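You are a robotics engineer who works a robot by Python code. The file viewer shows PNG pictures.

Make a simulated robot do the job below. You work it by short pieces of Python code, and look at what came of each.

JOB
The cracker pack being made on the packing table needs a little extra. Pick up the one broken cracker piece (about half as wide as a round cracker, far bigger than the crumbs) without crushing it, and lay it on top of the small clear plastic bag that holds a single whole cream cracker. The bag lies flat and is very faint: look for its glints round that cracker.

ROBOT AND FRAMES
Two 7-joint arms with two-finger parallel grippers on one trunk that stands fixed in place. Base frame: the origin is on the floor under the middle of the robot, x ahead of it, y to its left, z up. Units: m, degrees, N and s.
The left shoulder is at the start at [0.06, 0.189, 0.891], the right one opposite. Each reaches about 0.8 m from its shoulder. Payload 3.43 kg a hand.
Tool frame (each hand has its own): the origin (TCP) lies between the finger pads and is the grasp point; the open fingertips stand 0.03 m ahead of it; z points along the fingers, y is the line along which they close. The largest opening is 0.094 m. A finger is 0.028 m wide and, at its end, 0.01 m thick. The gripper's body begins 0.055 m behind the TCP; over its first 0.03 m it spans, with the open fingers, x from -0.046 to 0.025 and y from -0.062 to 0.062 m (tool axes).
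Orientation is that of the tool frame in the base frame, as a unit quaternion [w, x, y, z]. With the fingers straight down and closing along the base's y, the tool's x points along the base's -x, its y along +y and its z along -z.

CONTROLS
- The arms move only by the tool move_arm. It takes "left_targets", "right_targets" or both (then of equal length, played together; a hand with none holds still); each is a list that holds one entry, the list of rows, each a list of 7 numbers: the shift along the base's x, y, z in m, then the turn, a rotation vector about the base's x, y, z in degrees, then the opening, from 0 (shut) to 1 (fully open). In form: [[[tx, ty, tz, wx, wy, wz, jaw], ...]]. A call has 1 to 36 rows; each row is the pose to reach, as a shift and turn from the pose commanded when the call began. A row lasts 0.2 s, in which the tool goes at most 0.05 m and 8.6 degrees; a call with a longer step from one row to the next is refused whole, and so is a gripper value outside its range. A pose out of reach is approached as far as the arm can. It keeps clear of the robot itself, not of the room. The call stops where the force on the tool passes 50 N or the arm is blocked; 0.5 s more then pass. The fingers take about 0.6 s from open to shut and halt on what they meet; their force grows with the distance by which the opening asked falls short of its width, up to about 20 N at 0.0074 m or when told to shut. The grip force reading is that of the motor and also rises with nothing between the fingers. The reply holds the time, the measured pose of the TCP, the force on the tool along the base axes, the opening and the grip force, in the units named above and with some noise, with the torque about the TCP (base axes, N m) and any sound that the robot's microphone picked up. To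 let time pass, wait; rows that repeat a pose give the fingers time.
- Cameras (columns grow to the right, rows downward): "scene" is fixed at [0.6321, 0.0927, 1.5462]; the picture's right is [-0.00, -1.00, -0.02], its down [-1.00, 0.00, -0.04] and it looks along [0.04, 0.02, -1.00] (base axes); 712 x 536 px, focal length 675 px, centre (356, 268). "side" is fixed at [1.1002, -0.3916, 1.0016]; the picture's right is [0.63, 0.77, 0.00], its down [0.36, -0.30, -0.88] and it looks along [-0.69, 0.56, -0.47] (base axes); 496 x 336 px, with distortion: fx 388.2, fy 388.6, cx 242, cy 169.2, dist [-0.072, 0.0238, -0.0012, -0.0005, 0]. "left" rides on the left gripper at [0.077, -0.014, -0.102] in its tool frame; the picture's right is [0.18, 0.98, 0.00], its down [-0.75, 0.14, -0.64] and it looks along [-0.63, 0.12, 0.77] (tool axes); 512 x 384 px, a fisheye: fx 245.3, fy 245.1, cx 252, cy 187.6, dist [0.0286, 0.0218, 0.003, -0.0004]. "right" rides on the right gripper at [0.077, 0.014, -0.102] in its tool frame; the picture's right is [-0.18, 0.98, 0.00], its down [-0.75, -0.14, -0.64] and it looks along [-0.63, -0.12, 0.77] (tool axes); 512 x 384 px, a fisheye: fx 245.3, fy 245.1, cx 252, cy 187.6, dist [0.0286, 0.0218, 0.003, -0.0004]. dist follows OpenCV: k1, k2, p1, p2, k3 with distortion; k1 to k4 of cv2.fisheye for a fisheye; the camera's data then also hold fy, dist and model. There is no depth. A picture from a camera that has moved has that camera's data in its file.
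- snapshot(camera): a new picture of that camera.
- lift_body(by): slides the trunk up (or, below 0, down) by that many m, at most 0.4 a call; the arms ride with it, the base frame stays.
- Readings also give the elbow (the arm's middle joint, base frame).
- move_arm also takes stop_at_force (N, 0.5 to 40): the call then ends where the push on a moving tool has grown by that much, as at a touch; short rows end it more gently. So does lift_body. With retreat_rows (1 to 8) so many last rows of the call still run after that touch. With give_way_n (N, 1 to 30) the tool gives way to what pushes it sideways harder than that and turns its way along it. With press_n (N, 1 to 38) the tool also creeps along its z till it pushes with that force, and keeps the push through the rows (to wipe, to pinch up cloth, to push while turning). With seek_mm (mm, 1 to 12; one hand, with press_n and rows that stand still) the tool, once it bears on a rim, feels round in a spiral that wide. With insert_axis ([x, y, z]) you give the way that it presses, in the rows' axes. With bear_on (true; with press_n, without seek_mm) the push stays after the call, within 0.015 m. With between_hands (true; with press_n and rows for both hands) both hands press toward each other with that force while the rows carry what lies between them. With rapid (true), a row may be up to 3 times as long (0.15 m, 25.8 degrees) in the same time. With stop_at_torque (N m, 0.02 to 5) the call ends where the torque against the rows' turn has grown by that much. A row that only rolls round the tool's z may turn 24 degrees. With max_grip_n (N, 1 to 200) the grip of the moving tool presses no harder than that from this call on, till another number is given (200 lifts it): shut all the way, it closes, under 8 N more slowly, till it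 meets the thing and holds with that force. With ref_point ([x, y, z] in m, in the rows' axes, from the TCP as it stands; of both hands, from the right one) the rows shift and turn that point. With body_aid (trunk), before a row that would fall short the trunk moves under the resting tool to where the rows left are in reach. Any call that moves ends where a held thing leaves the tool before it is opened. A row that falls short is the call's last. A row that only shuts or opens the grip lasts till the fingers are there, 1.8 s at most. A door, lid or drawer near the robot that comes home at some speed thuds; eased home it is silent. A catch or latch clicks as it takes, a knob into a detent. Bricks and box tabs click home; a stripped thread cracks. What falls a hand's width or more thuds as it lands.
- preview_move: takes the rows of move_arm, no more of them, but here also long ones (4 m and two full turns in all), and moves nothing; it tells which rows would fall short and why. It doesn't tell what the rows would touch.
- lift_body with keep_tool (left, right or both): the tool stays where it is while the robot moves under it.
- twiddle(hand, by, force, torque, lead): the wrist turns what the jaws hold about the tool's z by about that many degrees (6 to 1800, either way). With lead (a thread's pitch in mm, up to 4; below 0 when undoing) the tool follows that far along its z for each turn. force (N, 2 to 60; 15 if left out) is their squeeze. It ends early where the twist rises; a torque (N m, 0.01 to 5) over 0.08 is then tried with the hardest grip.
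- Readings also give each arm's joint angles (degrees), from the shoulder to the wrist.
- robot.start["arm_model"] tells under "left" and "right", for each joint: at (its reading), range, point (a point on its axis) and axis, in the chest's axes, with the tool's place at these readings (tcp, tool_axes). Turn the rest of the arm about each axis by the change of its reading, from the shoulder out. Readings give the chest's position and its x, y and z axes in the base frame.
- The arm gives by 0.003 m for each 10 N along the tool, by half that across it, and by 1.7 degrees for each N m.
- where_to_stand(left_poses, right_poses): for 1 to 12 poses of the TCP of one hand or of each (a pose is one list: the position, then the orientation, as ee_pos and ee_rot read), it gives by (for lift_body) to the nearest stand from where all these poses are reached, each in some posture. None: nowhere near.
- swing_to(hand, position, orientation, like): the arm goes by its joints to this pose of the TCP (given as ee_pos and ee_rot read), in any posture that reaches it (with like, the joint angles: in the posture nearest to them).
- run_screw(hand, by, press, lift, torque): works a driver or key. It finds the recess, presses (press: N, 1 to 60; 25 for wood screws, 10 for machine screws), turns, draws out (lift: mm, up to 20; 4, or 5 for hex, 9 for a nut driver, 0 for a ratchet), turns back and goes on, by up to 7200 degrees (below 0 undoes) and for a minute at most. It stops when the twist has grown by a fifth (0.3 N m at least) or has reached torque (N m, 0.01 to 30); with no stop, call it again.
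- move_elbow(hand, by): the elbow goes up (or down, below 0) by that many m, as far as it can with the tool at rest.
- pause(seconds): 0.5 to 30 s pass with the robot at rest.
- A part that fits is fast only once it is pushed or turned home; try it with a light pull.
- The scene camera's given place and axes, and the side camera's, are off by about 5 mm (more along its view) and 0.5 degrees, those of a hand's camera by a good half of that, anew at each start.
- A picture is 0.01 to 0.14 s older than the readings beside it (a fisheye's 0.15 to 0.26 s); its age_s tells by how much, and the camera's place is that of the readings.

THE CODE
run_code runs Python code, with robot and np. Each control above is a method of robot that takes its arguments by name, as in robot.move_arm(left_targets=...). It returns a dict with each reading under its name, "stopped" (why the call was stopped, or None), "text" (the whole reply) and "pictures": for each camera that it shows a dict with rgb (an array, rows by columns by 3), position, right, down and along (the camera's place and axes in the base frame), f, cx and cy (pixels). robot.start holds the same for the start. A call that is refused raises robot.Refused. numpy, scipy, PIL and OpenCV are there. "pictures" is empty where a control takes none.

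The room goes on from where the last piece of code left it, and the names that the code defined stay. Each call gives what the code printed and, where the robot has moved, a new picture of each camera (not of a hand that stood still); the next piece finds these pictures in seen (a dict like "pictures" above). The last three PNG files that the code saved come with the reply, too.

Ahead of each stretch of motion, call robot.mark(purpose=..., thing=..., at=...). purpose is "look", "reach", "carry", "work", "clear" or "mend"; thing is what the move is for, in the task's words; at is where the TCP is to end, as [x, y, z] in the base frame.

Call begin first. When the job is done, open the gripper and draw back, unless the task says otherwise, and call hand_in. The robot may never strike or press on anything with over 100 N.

Request:
begin()

```text
The code runs in /workdir/runs/start0.
time_s: 0.0
left_ee_pos: [0.3019, 0.4526, 0.792]
left_ee_rot: [-0.001, 0.0, 1.0, 0.001]
left_force: [-0.3, -0.4, -0.2]
left_ft_torque: [0.01, -0.01, 0.0]
left_gripper_width: 0.0939
left_grasp_force: 0.1
left_joint angles: [47.4, 18.5, 6.3, 112.6, -0.1, 42.6, -47.3]
left_elbow: [0.1612, 0.2973, 1.1724]
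right_ee_pos: [0.5057, -0.1588, 0.7829]
right_ee_rot: [0.0, -0.001, 1.0, 0.0]
right_force: [0.0, 0.0, 0.0]
right_ft_torque: [0.03, -0.01, -0.01]
right_gripper_width: 0.0943
right_grasp_force: 0.1
right_joint angles: [-3.9, 29.8, 12.7, 84.9, 0.0, 52.6, 3.9]
right_elbow: [0.2711, -0.1729, 1.1224]
trunk travel left (down, up): [-0.463, 0.527]
chest position: [0.0008, -0.0002, 0.8928]
chest axes: [[1.0, -0.0002, -0.0007], [0.0002, 1.0, -0.0004], [0.0007, 0.0004, 1.0]]
at 0 s; pictures: scene, right, left, side
```

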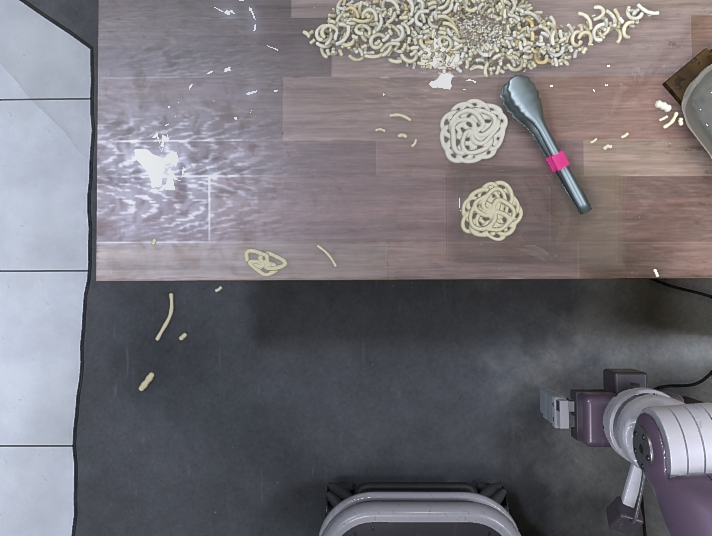

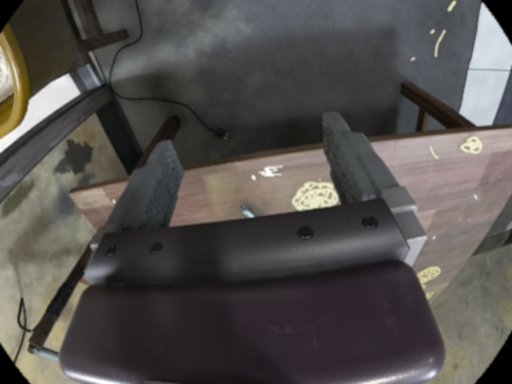

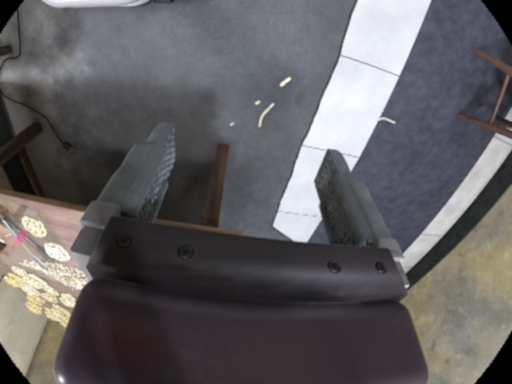

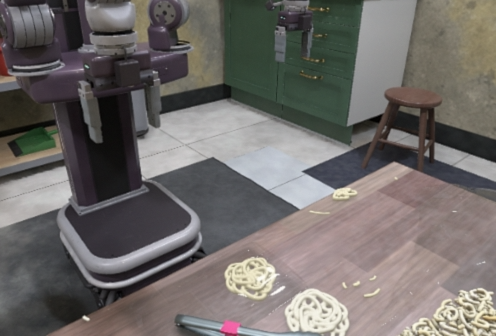

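```python
from PIL import Image
import cv2
P=robot.start['pictures']
for k,v in P.items():
    print(k,{a:b for a,b in v.items() if a!='rgb'})
def crop(rgb,box,s,name):
    im=Image.fromarray(np.asarray(rgb).astype(np.uint8)).crop(box)
    im=im.resize((im.width*s,im.height*s),Image.BICUBIC); im.save(name)
crop(P['scene']['rgb'],(420,70,600,260),5,'a.png')
crop(P['scene']['rgb'],(225,225,345,295),8,'b.png')
crop(P['side']['rgb'],(180,160,420,336),5,'c.png')
print(robot.start['arm_model'])
```

```text
scene {'position': array([0.6321, 0.0927, 1.5462]), 'right': array([-2.000e-04, -9.998e-01, -2.070e-02]), 'down': array([-0.9992,  0.001 , -0.0391]), 'along': array([ 0.0391,  0.0207, -0.999 ]), 'f': 675.2, 'cx': 356.0, 'cy': 268.0, 'age_s': 0.043}
right {'position': array([ 0.4308, -0.1456,  0.8849]), 'right': array([ 0.1842,  0.9828, -0.0013]), 'down': array([ 0.7541, -0.1406,  0.6416]), 'along': array([ 0.6305, -0.1192, -0.7671]), 'f': 245.3, 'cx': 252.0, 'cy': 187.6, 'fy': 245.1, 'dist': array([ 0.0286,  0.0218,  0.003 , -0.0004]), 'model': 'fisheye', 'age_s': 0.175}
left {'position': array([0.2256, 0.4367, 0.8936]), 'right': array([-1.834e-01,  9.831e-01, -3.000e-04]), 'down': array([0.7542, 0.141 , 0.6413]), 'along': array([ 0.6305,  0.1174, -0.7673]), 'f': 245.3, 'cx': 252.0, 'cy': 187.6, 'fy': 245.1, 'dist': array([ 0.0286,  0.0218,  0.003 , -0.0004]), 'model': 'fisheye', 'age_s': 0.241}
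side {'position': array([ 1.1002, -0.3916,  1.0016]), 'right': array([0.6324, 0.7747, 0.    ]), 'down': array([ 0.3619, -0.2954, -0.8842]), 'along': array([-0.685 ,  0.5591, -0.4671]), 'f': 388.2, 'cx': 242.0, 'cy': 169.2, 'fy': 388.6, 'dist': array([-0.072 ,  0.0238, -0.0012, -0.0005,  0.    ]), 'model': 'radial', 'age_s': 0.046}
{'left': {'at': [47.44, 18.53, 6.26, 112.59, -0.13, 42.59, -47.33], 'range': [[-129.0, 129.0], [-18.0, 155.0], [-26.0, 95.0], [2.0, 147.0], [-164.0, 164.0], [-115.0, 55.0], [-172.0, 172.0]], 'point': [[0.0594, 0.1885, -0.1018], [0.0594, 0.1885, -0.0018], [0.0934, 0.2256, 0.1488], [0.1596, 0.2978, 0.2785], [0.2165, 0.3597, 0.2383], [0.3009, 0.4515, 0.1031], [0.3008, 0.4516, 0.0331]], 'axis': [[-0.0007, -0.0004, 1.0], [-0.7366, 0.6763, -0.0003], [-0.7366, 0.6763, -0.0003], [-0.7366, 0.6763, -0.0003], [-0.4585, -0.499, 0.7354], [-0.7355, 0.6776, 0.0013], [0.0001, -0.0018, 1.0]], 'slides': [False, False, False, False, False, False, False], 'tcp': [0.3008, 0.4519, -0.1019], 'tool_axes': [[-1.0, -0.0003, 0.0001], [-0.0003, 1.0, 0.0018], [-0.0001, 0.0018, -1.0]]}, 'right': {'at': [-3.87, 29.79, 12.68, 84.89, -0.01, 52.63, 3.89], 'range': [[-129.0, 129.0], [-18.0, 155.0], [-26.0, 95.0], [2.0, 147.0], [-164.0, 164.0], [-115.0, 55.0], [-172.0, 172.0]], 'point': [[0.0594, -0.1891, -0.1019], [0.0594, -0.1892, -0.0019], [0.138, -0.1839, 0.1359], [0.2704, -0.175, 0.2297], [0.36, -0.1689, 0.2048], [0.506, -0.159, 0.0933], [0.506, -0.159, 0.0233]], 'axis': [[0.0007, 0.0004, -1.0], [-0.0675, 0.9977, 0.0003], [-0.0675, 0.9977, 0.0003], [-0.0675, 0.9977, 0.0003], [0.7934, 0.0539, -0.6063], [-0.0676, 0.9977, 0.0003], [0.0008, 0.0003, -1.0]], 'slides': [False, False, False, False, False, False, False], 'tcp': [0.5061, -0.1589, -0.1117], 'tool_axes': [[-1.0, 0.0002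, -0.0008], [0.0002, 1.0, 0.0003], [0.0008, 0.0003, -1.0]]}}
at 0 s; pictures: a.png, b.png, c.png
```

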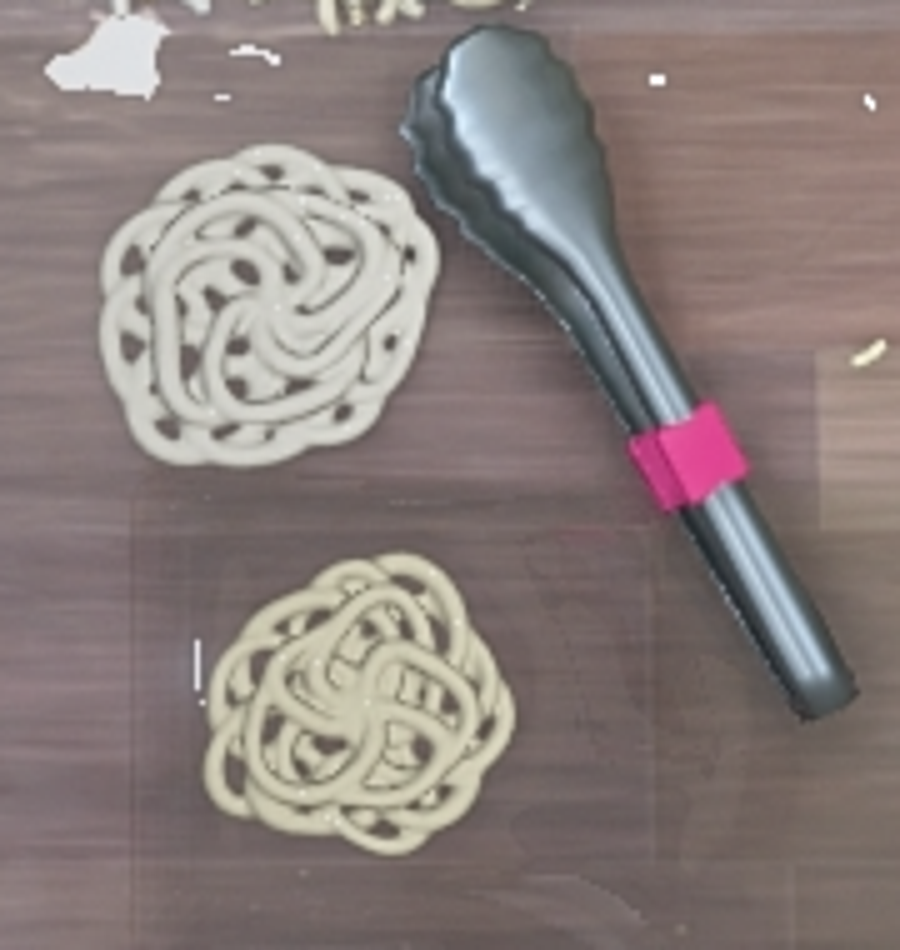

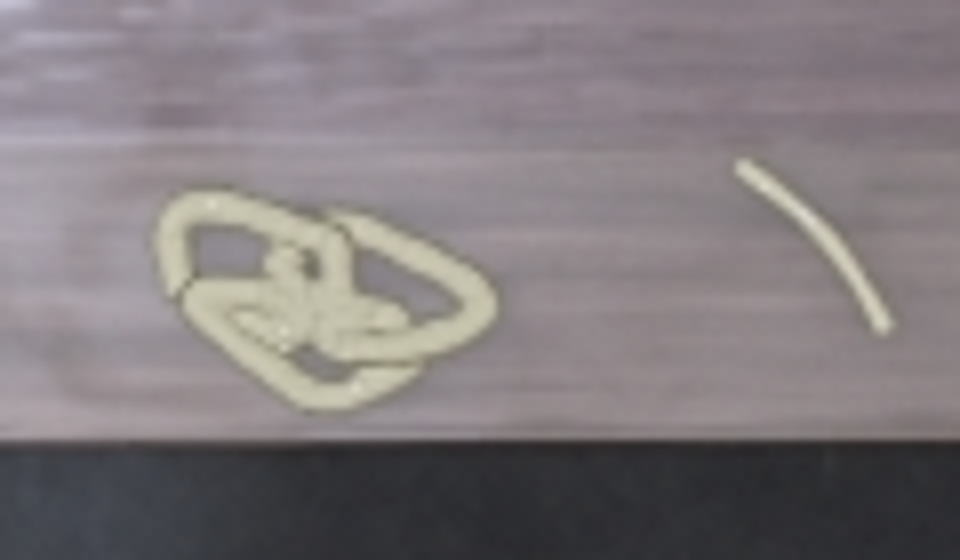

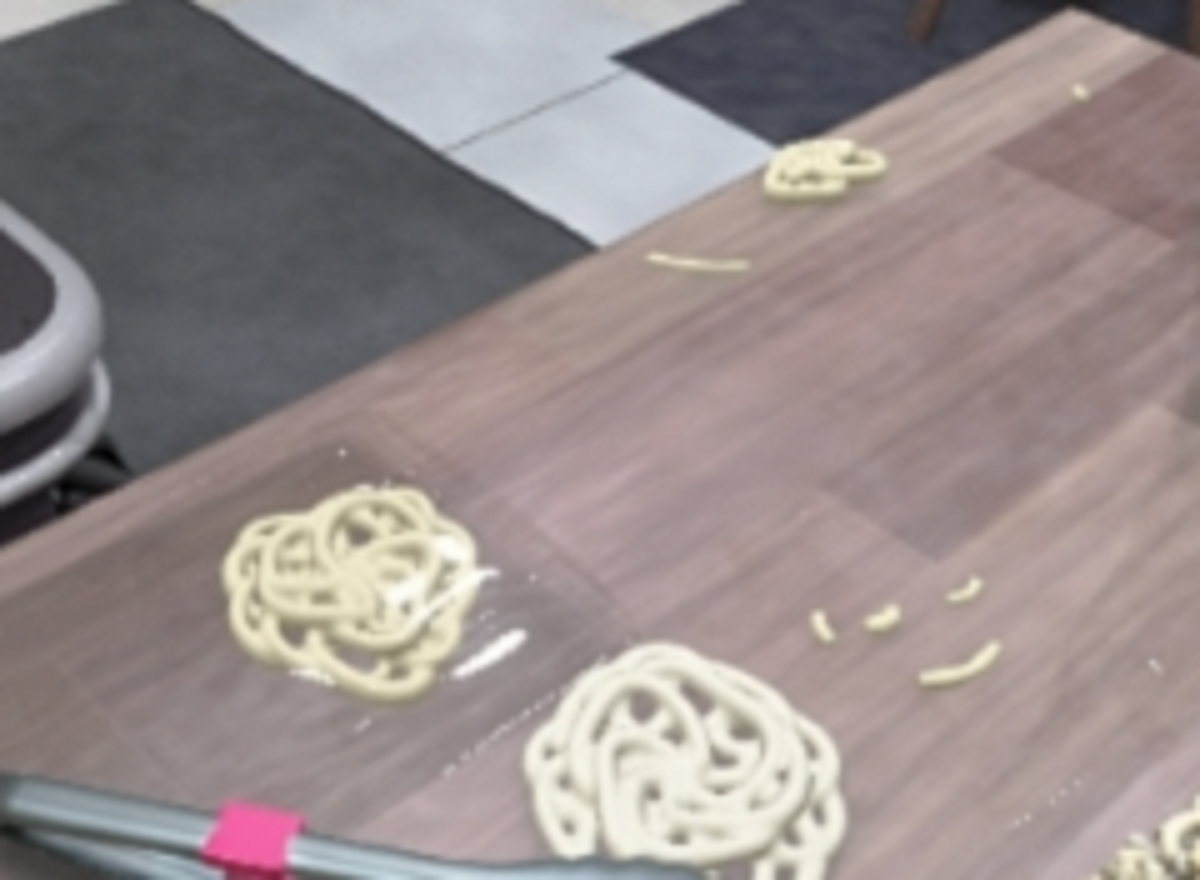

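```python
def ray(c,u,v):
    fx=c['f']; fy=c.get('fy',fx)
    K=np.array([[fx,0,c['cx']],[0,fy,c['cy']],[0,0,1]])
    pt=np.array([[[u,v]]],float)
    if c.get('model')=='fisheye': x,y=cv2.fisheye.undistortPoints(pt,K,np.array(c['dist'],float))[0,0]
    elif 'dist' in c: x,y=cv2.undistortPoints(pt,K,np.array(c['dist'],float))[0,0]
    else: x,y=(u-c['cx'])/fx,(v-c['cy'])/fy
    d=x*np.array(c['right'])+y*np.array(c['down'])+np.array(c['along'])
    return np.array(c['position']),d/np.linalg.norm(d)
def proj(c,p):
    q=np.array(p,float)-c['position']
    q=np.array([q@c['right'],q@c['down'],q@c['along']])
    fx=c['f']; fy=c.get('fy',fx)
    K=np.array([[fx,0,c['cx']],[0,fy,c['cy']],[0,0,1]])
    if c.get('model')=='fisheye': return cv2.fisheye.projectPoints(q.reshape(1,1,3),np.zeros(3),np.zeros(3),K,np.array(c['dist'],float))[0].ravel()
    return cv2.projectPoints(q.reshape(1,1,3),np.zeros(3),np.zeros(3),K,np.array(c.get('dist',np.zeros(5)),float))[0].ravel()
def tri(rs):
    A=np.zeros((3,3));b=np.zeros(3)
    for o,d in rs:
        M=np.eye(3)-np.outer(d,d);A+=M;b+=M@o
    p=np.linalg.solve(A,b)
    return p.round(4),[round(float(np.linalg.norm(np.cross(p-o,d))),4) for o,d in rs]
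def onz(c,u,v,z):
    o,d=ray(c,u,v); return o+d*(z-o[2])/d[2]
S,D,R,L=P['scene'],P['side'],P['right'],P['left']
def cs(x,y,box,s): return (box[0]+(x+.5)/s-.5,box[1]+(y+.5)/s-.5)
b=(225,225);c=(180,160);a=(420,70)
print('stick near',tri([ray(S,*cs(883,327,b,8)),ray(D,*cs(650,259,c,5))]))
print('stick far',tri([ray(S,*cs(742,167,b,8)),ray(D,*cs(746,265,c,5))]))
print('piece',tri([ray(S,*cs(325,298,b,8)),ray(D,*cs(823,168,c,5))]))
print('piece3',tri([ray(S,*cs(325,298,b,8)),ray(D,*cs(823,168,c,5)),ray(R,471,145)]))
print('corner',tri([ray(S,96,280.5),ray(D,*cs(1072,8,c,5))]))
print('crumb',tri([ray(S,154,241.5),ray(D,*cs(1079,92,c,5))]))
print('crumb2',tri([ray(S,402,135.5),ray(D,*cs(882,620,c,5))]))
print('bag cracker',tri([ray(S,*cs(360,703,a,5)),ray(D,*cs(352,585,c,5))]))
print('white cracker',tri([ray(S,*cs(270,310,a,5)),ray(D,*cs(690,755,c,5))]))
crop(R['rgb'],(410,115,510,185),8,'a.png')
crop(D['rgb'],(320,175,370,210),16,'b.png')
crop(S['rgb'],(235,238,297,288),16,'c.png')
```

```text
stick near (array([0.6727, 0.1425, 0.5491]), [0.0031, 0.0031])
stick far (array([0.7021, 0.1686, 0.5503]), [0.0031, 0.0031])
piece (array([0.6789, 0.246 , 0.5562]), [0.0016, 0.0016])
piece3 (array([0.6777, 0.2468, 0.553 ]), [0.0026, 0.0021, 0.0023])
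corner (array([0.6507, 0.5011, 0.5435]), [0.0028, 0.0028])
crumb (array([0.7083, 0.4126, 0.5485]), [0.0032, 0.0032])
crumb2 (array([0.8642, 0.0426, 0.5523]), [0.0041, 0.0041])
bag cracker (array([ 0.7522, -0.0868,  0.5641]), [0.0034, 0.0034])
white cracker (array([ 0.8678, -0.0598,  0.5669]), [0.0019, 0.0019])
at 0 s; pictures: a.png, b.png, c.png
```

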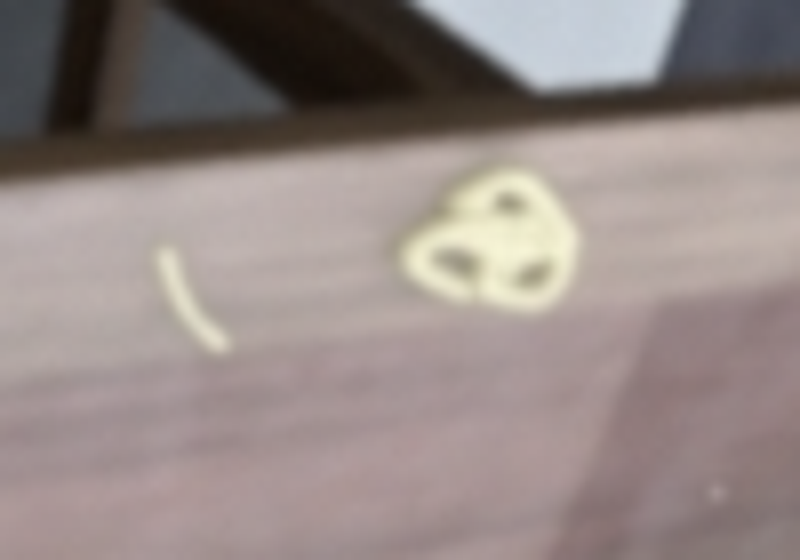

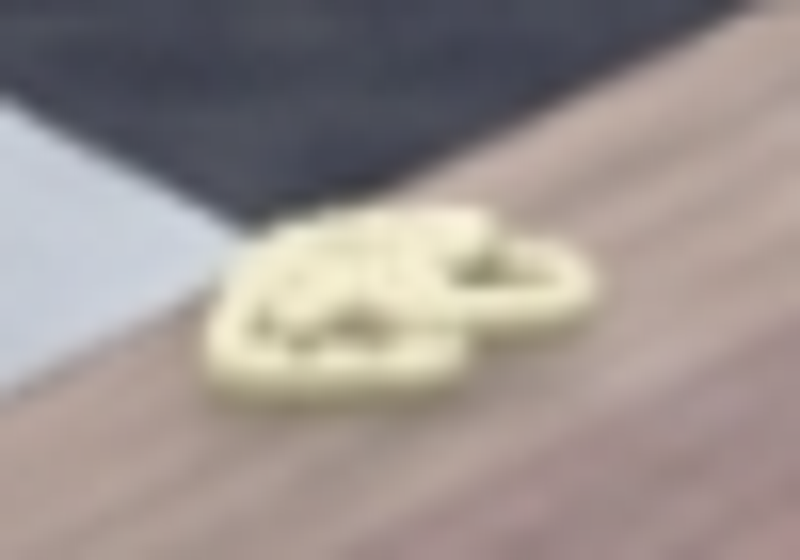

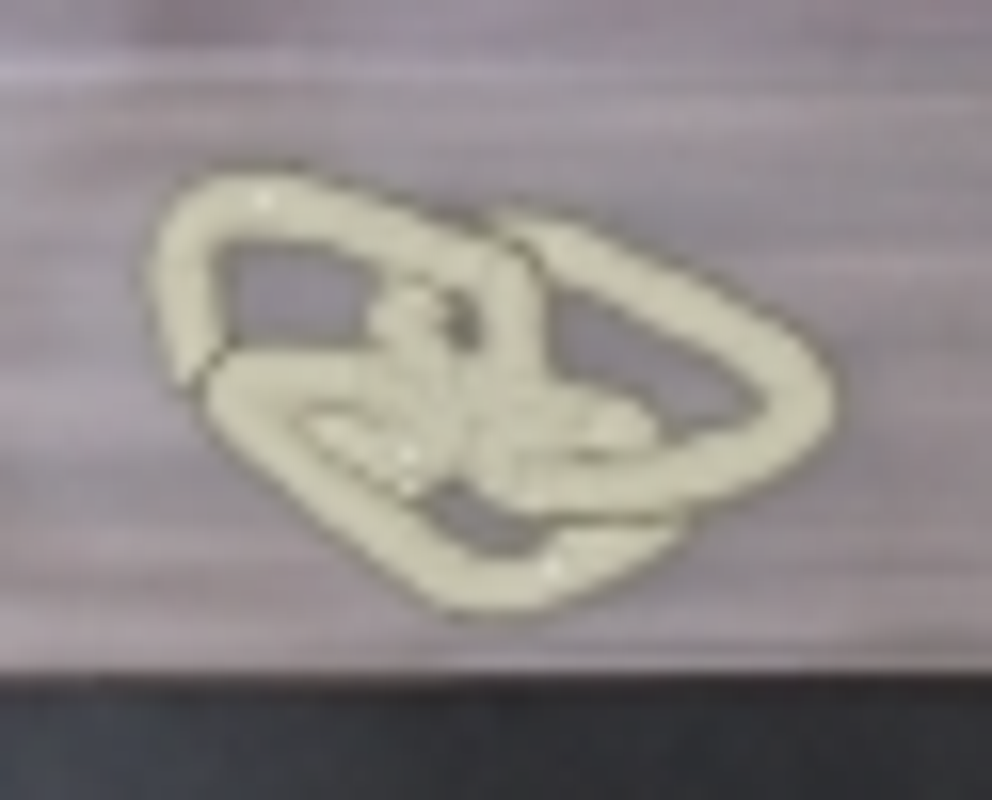

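```python
from scipy.spatial.transform import Rotation as Rot, Slerp
R0=np.diag([-1.,1,-1])
def ori(head,tilt):
    return Rot.from_euler('z',head,degrees=True)*Rot.from_euler('y',-tilt,degrees=True)*Rot.from_matrix(R0)
def q(r):
    x,y,z,w=r.as_quat(); return [w,x,y,z]
def fromq(a): return Rot.from_quat([a[1],a[2],a[3],a[0]])
def pose(tip,head,tilt,ahead=0.025):
    r=ori(head,tilt); return list(np.array(tip)-r.apply([0,0,ahead]))+q(r)
pc=[0.678,0.247,0.56]; bg=[0.752,-0.087,0.582]
for t in (30,35,40,45,50,55):
    for nm,ps in (('bag',[pose(bg,-22,t)]),('pc long',[pose(pc,-18,t)]),('pc short',[pose(pc,60,t)]),('both',[pose(pc,60,t),pose(bg,-22,t)])):
        try:
            r=robot.where_to_stand(left_poses=[[float(x) for x in p] for p in ps]); print(t,nm,r['text'][:200])
        except Exception as e: print(t,nm,e)
crop(D['rgb'],(55,30,185,150),8,'a.png')
crop(S['rgb'],(520,350,712,536),5,'b.png')
crop(L['rgb'],(60,100,420,300),3,'c.png')
```

```text
30 bag by: None
30 pc long by: -0.1
30 pc short by: -0.1
30 both by: None
35 bag by: None
35 pc long by: -0.1
35 pc short by: -0.1
35 both by: None
40 bag by: None
40 pc long by: -0.1
40 pc short by: -0.1
40 both by: None
45 bag by: None
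45 pc long by: -0.1
45 pc short by: -0.1
45 both by: None
50 bag by: None
50 pc long by: -0.1
50 pc short by: -0.2
50 both by: None
55 bag by: -0.1
55 pc long by: -0.1
55 pc short by: -0.2
55 both by: -0.2
at 0 s; pictures: scene, side, a.png, b.png, c.png
```

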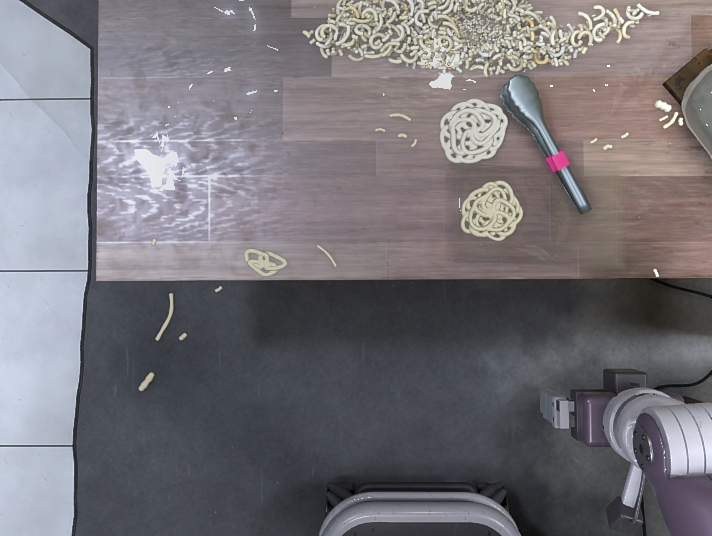

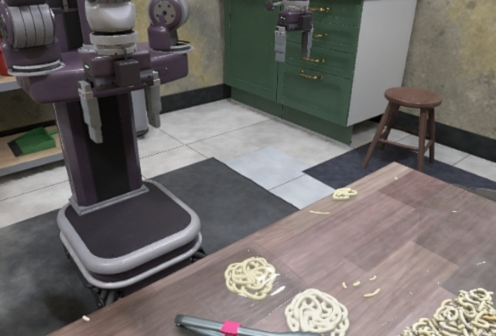

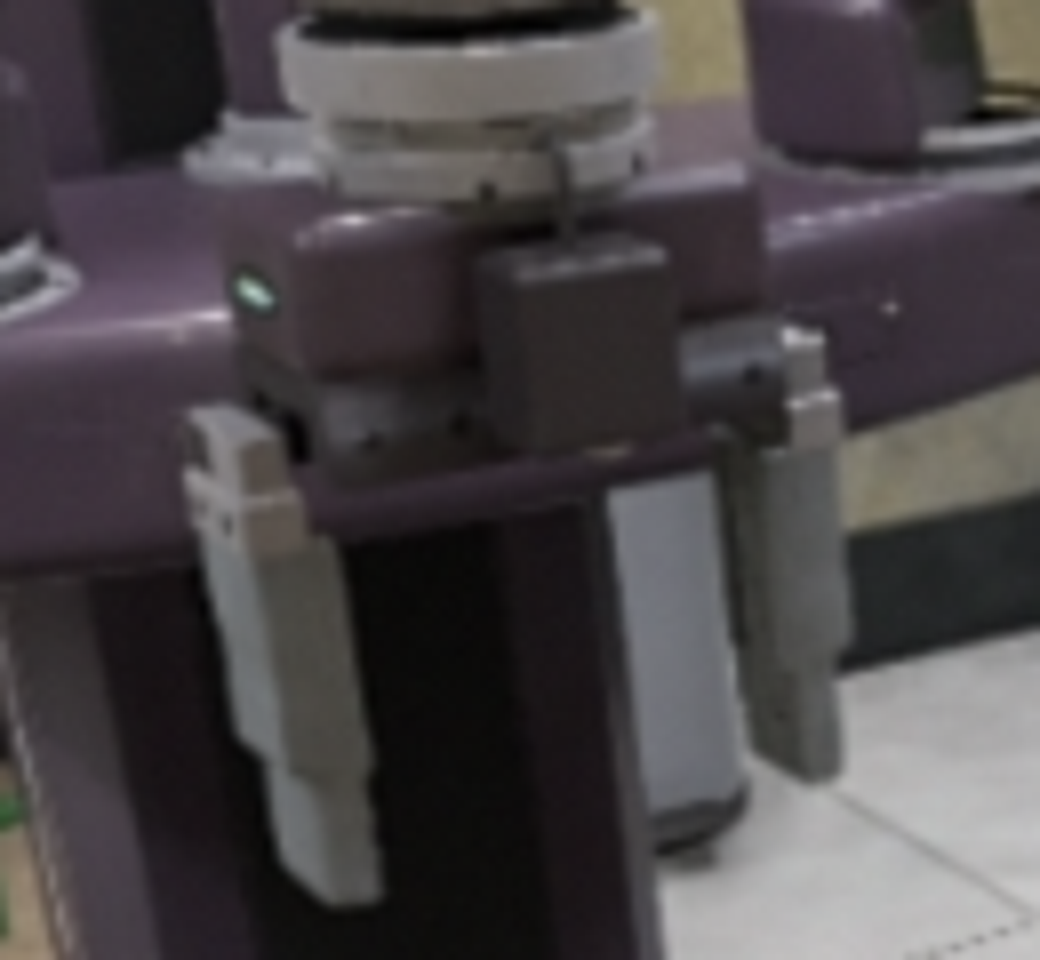

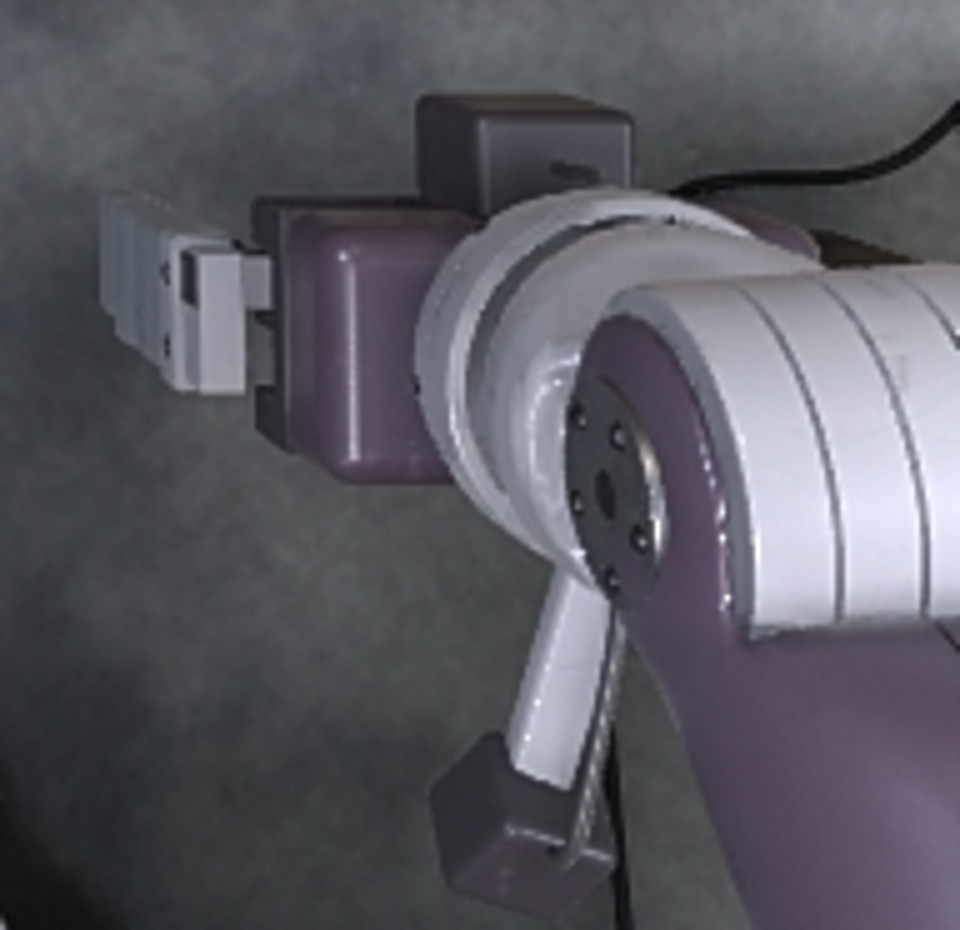

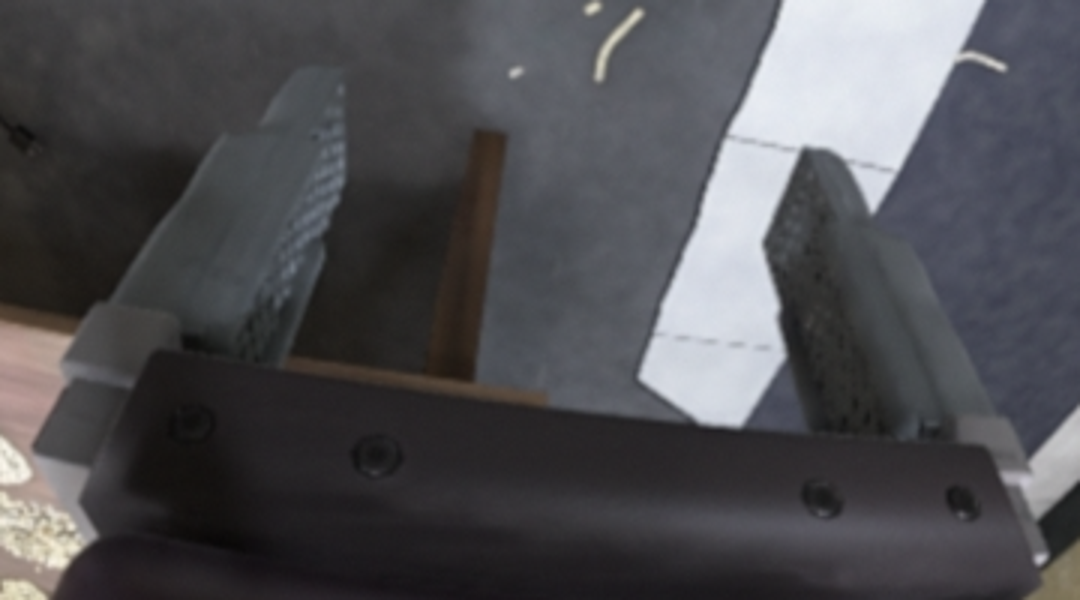

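```python
from scipy.optimize import least_squares
AM=robot.start['arm_model']['left']
def fk(j,chest):
    p=np.array(AM['tcp']); Rm=np.array(AM['tool_axes']).T
    for i in range(6,-1,-1):
        r=Rot.from_rotvec(np.array(AM['axis'][i])*np.radians(j[i]-AM['at'][i])).as_matrix()
        o=np.array(AM['point'][i]); p=o+r@(p-o); Rm=r@Rm
    return p+chest,Rm
lo,hi=np.array(AM['range']).T
def ik(p,r,by,j0=None):
    ch=np.array([0.0008,-0.0002,0.8928+by]); j0=np.array(AM['at'] if j0 is None else j0)
    def f(j):
        a,b=fk(j,ch); return np.r_[(a-p)*1000,(Rot.from_matrix(b)*r.inv()).as_rotvec()*300,(j-j0)*0.002]
    s=least_squares(f,np.clip(j0,lo+2.1,hi-2.1),bounds=(lo+2,hi-2)); return s.x.round(1),np.linalg.norm(s.fun[:3]).round(1)
def tcp_for(corner,head,tilt):
    r=ori(head,tilt); return np.array(corner)-r.apply([0.014,0,0.03]),r
for by in (-0.1,-0.15,-0.2):
    for t in (45,50,53,56,60):
        p,r=tcp_for([0.748,-0.085,0.572],-21.7,t)
        print(by,t,ik(p,r,by,[-20,70,0,40,0,20,0]),robot.where_to_stand(left_poses=[[float(x) for x in list(p)+q(r)]])['text'] if by==-0.1 else '')
    for t in (40,45,50):
        p,r=tcp_for([0.683,0.247,0.548],-15,t); print('  pc',by,t,ik(p,r,by))
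# outline
im=np.asarray(S['rgb']).astype(float)
sub=cv2.resize(im[238:288,235:297],None,fx=8,fy=8,interpolation=cv2.INTER_CUBIC)
m=((sub[...,1]>165)&(sub[...,1]-sub[...,2]>6)).astype(np.uint8)
cn=max(cv2.findContours(m,cv2.RETR_EXTERNAL,cv2.CHAIN_APPROX_NONE)[0],key=cv2.contourArea)[:,0]
pts=np.array([onz(S,*cs(x,y,(235,238),8),0.555) for x,y in cn])
M=cv2.moments(cn); com=onz(S,*cs(M['m10']/M['m00'],M['m01']/M['m00'],(235,238),8),0.555); print('com',com, 'axis',0.5*np.degrees(np.arctan2(2*M['mu11'],M['mu20']-M['mu02'])))
for h in (-5,-10,-13,-16,-20,-25):
    y=np.array([-np.sin(np.radians(h)),np.cos(np.radians(h)),0]); x=np.array([np.cos(np.radians(h)),np.sin(np.radians(h)),0])
    u=(pts-com)@y; v=(pts-com)@x
    print(h,'w',(u.max()-u.min()).round(4),'mid',((u.max()+u.min())/2).round(4),'contacts',v[u>u.max()-.0004].mean().round(4),v[u<u.min()+.0004].mean().round(4),'v',v.min().round(4),v.max().round(4))
```

```text
-0.1 45 (array([-21.7,  80.8,  -2.3,  32.8,   0.1,  23.7,  -0.1]), np.float64(0.0)) by: None
-0.1 50 (array([-21.7,  74.2,   3.7,  40.8,   0.3,  11.2,  -0.3]), np.float64(0.0)) by: None
-0.1 53 (array([-21.7,  71.8,   6.4,  43.9,   0.6,   4.9,  -0.6]), np.float64(0.0)) by: -0.2
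-0.1 56 (array([-21.7,  70.5,   7.7,  47.1,  -2.4,  -1.2,   2.4]), np.float64(0.0)) by: -0.1
-0.1 60 (array([-21.7,  68.5,  11.5,  48.4,  -0.3,  -8.4,   0.3]), np.float64(0.0)) by: -0.2
  pc -0.1 40 (array([ 11. ,  45.9,  33.1,  54.5,  60.7,  18.9, -79.9]), np.float64(0.0))
  pc -0.1 45 (array([ 11.9,  38.4,  52.9,  40.1,  70.6,  19.8, -89.2]), np.float64(0.0))
  pc -0.1 50 (array([ 12.7,  34.6,  67.2,  27.8,  79.9,  21.2, -97.8]), np.float64(0.0))
-0.15 45 (array([-21.7,  75.3,  -2.8,  34.9,   0.1,  27.6,  -0.1]), np.float64(0.0)) 
-0.15 50 (array([-21.7,  68.6,   2.9,  43.6,   0.2,  15. ,  -0.2]), np.float64(0.0)) 
-0.15 53 (array([-21.7,  66. ,   5.5,  47. ,   0.4,   8.5,  -0.4]), np.float64(0.0)) 
-0.15 56 (array([-21.7,  64. ,   7.9,  49.6,   1.2,   2.5,  -1.2]), np.float64(0.0)) 
-0.15 60 (array([-21.7,  62.3,  10.5,  52.3,  -0.6,  -5.1,   0.6]), np.float64(0.0)) 
  pc -0.15 40 (array([ 11. ,  44.8,  20.3,  66.2,  55.4,  20.1, -74.2]), np.float64(0.0))
  pc -0.15 45 (array([ 11.9,  34.9,  42.6,  52.8,  67.4,  20.3, -85.8]), np.float64(0.0))
  pc -0.15 50 (array([ 12.7,  28.6,  59.8,  40.1,  76.9,  21.4, -94.6]), np.float64(0.0))
-0.2 45 (array([-21.7,  72.9,  -5.2,  33.4,   0.1,  33.9,  -0.1]), np.float64(0.0)) 
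-0.2 50 (array([-21.7,  64.9,   0.8,  44. ,   0.2,  20.3,  -0.2]), np.float64(0.0)) 
-0.2 53 (array([-21.7,  62. ,   3.4,  48.1,   0.2,  13.6,  -0.2]), np.float64(0.0)) 
-0.2 56 (array([-21.7,  59.7,   5.8,  51.2,   0.4,   7.3,  -0.4]), np.float64(0.0)) 
-0.2 60 (array([-21.7,  58.6,   5.9,  56.4,  -3.5,  -0.9,   3.5]), np.float64(0.0)) 
  pc -0.2 40 (array([ 11. ,  44.8,   8.1,  74. ,  46.8,  22.8, -65. ]), np.float64(0.0))
  pc -0.2 45 (array([ 11.9,  35.1,  27.5,  65.6,  62.4,  21.2, -80.4]), np.float64(0.0))
  pc -0.2 50 (array([ 12.7,  26.1,  48. ,  52.8,  73.2,  21.8, -90.6]), np.float64(0.0))
com [0.68007991 0.24937019 0.555     ] axis 14.53947458202681
-5 w 0.0638 mid -0.0017 contacts 0.0085 0.0011 v -0.0199 0.018
-10 w 0.0643 mid -0.0013 contacts 0.0072 0.0037 v -0.0199 0.0165
-13 w 0.0644 mid -0.001 contacts 0.006 0.0052 v -0.0197 0.0168
-16 w 0.0644 mid -0.0007 contacts 0.0049 0.0067 v -0.0196 0.0171
-20 w 0.0643 mid -0.0002 contacts 0.0037 0.0088 v -0.0193 0.0175
-25 w 0.0636 mid 0.0003 contacts 0.0018 0.0113 v -0.0188 0.0178
at 0 s; pictures: scene, side
```

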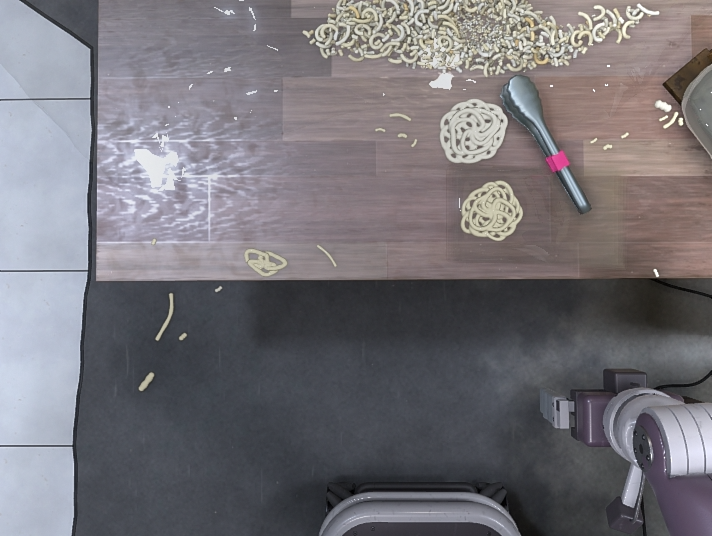

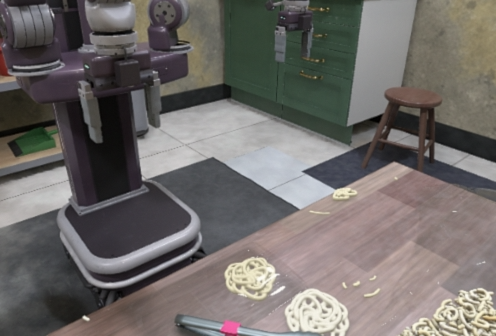

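```python
def show(r):
    print({k:r[k] for k in r if k.startswith('left') or k in('stopped','time_s','chest position')})
def path(p0,r0,way,r1,j0,j1,n):
    # bezier through control points, eased
    ctrl=[np.array(p0,float)]+[np.array(w,float) for w in way]
    rv=(r1*r0.inv()).as_rotvec(degrees=True); rows=[]
    for i in range(1,n+1):
        t=i/n; s=t*t*(3-2*t)
        c=ctrl
        while len(c)>1: c=[c[k]*(1-s)+c[k+1]*s for k in range(len(c)-1)]
        rows.append([float(x) for x in list(c[0]-p0)+list(rv*s)+[j0+(j1-j0)*s]])
    return rows
HEAD,TILT=-14,45
hx=np.array([np.cos(np.radians(HEAD)),np.sin(np.radians(HEAD)),0]); hy=np.array([-hx[1],hx[0],0])
g=np.array([0.683,0.245,0.548])
pre,rg=tcp_for(g-0.02*hx+[0,0,0.04],HEAD,TILT)
robot.mark(purpose='reach',thing='broken cracker piece',at=[float(x) for x in pre])
r=robot.lift_body(by=-0.14); print(r['text'])
p0=np.array(r['left_ee_pos']); r0=fromq(r['left_ee_rot'])
rows=path(p0,r0,[[0.52,0.30,0.66],pre],rg,1,1,15)
pb,rb=tcp_for([0.752,-0.087,0.572],-21.7,48)
def row(p,rr,j=1): return [float(x) for x in list(p-p0)+list((rr*r0.inv()).as_rotvec(degrees=True))+[j]]
print(robot.preview_move(left_targets=[rows+[row(tcp_for(g,HEAD,TILT)[0],rg),row(pre,rg),row(pb+[0,0,0.04],rb),row(pb,rb)]])['text'])
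```

```text
time_s: 2.3
left_ee_pos: [0.3033, 0.4528, 0.6531]
left_ee_rot: [-0.001, 0.0, 1.0, 0.0]
left_force: [0.6, -0.6, -0.4]
left_ft_torque: [-0.02, 0.02, 0.01]
left_gripper_width: 0.0939
left_grasp_force: 0.0
left_joint angles: [47.4, 18.3, 6.6, 112.3, -0.2, 42.8, -47.3]
left_elbow: [0.1573, 0.2985, 1.0335]
right_ee_pos: [0.5082, -0.1593, 0.6431]
right_ee_rot: [-0.001, -0.001, 1.0, -0.001]
right_force: [-0.5, 0.2, 0.0]
right_ft_torque: [-0.02, -0.03, -0.02]
right_gripper_width: 0.0943
right_grasp_force: 0.0
right_joint angles: [-3.9, 29.9, 12.4, 85.0, 0.0, 52.8, 3.9]
right_elbow: [0.2697, -0.1722, 0.9841]
trunk travel left (down, up): [-0.323, 0.667]
chest position: [0.0006, 0.0004, 0.753]
chest axes: [[1.0, 0.0, -0.0008], [0.0, 1.0, -0.0004], [0.0008, 0.0004, 1.0]]
every row is in reach
at 2 s; pictures: scene, right, left, side
```

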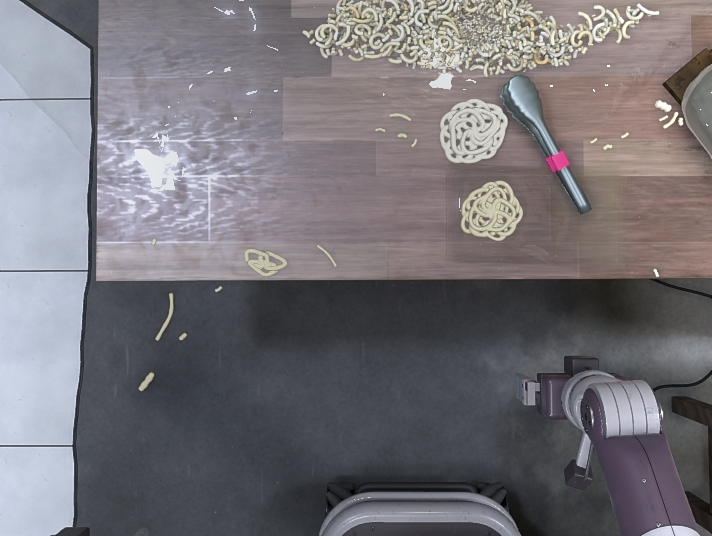

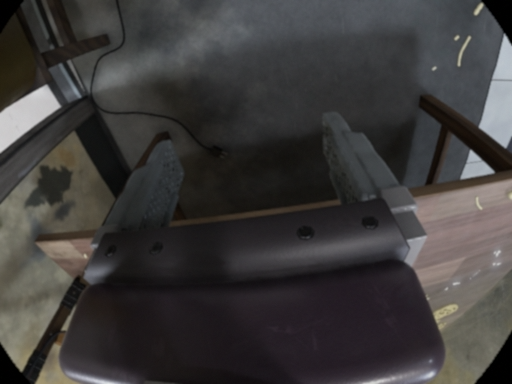

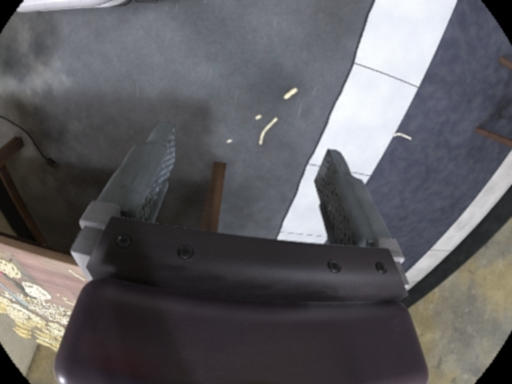

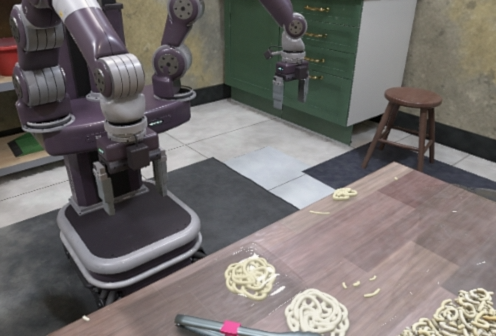

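```python
print(np.linalg.norm(np.diff(np.array(rows)[:,:3],axis=0),axis=1).max())
robot.mark(purpose='reach',thing='broken cracker piece',at=[float(x) for x in pre])
r=robot.move_arm(left_targets=[rows]); show(r); print(pre,q(rg))
L1=robot.snapshot(camera='left')['pictures']['left']; S1=robot.snapshot(camera='scene')['pictures']['scene']; D1=robot.snapshot(camera='side')['pictures']['side']
crop(L1['rgb'],(140,20,380,200),5,'a.png')
crop(S1['rgb'],(200,220,330,330),8,'b.png')
crop(D1['rgb'],(280,120,390,220),10,'c.png')
```

```text
0.042000938773761654
{'stopped': None, 'time_s': 5.7, 'left_ee_pos': [0.6507, 0.2523, 0.617], 'left_ee_rot': [0.38, 0.114, 0.917, -0.045], 'left_force': [-0.8, 0.4, -0.2], 'left_ft_torque': [0.0, -0.05, -0.02], 'left_gripper_width': 0.0939, 'left_grasp_force': 0.0, 'left_joint angles': [12.4, 32.7, 30.4, 71.4, 79.6, 18.5, -98.5], 'left_elbow': [0.2962, 0.2411, 0.9255], "left joints allow a turn about the tool's z of": [120.0, -280.0], 'chest position': [0.0009, 0.0002, 0.7529]}
[0.65261644 0.25257547 0.6191127 ] [np.float64(0.37983096809086203), np.float64(0.11259259201260513), np.float64(0.9169930745742614), np.float64(-0.04663737863436166)]
at 6 s; pictures: scene, left, side, a.png, b.png, c.png
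```

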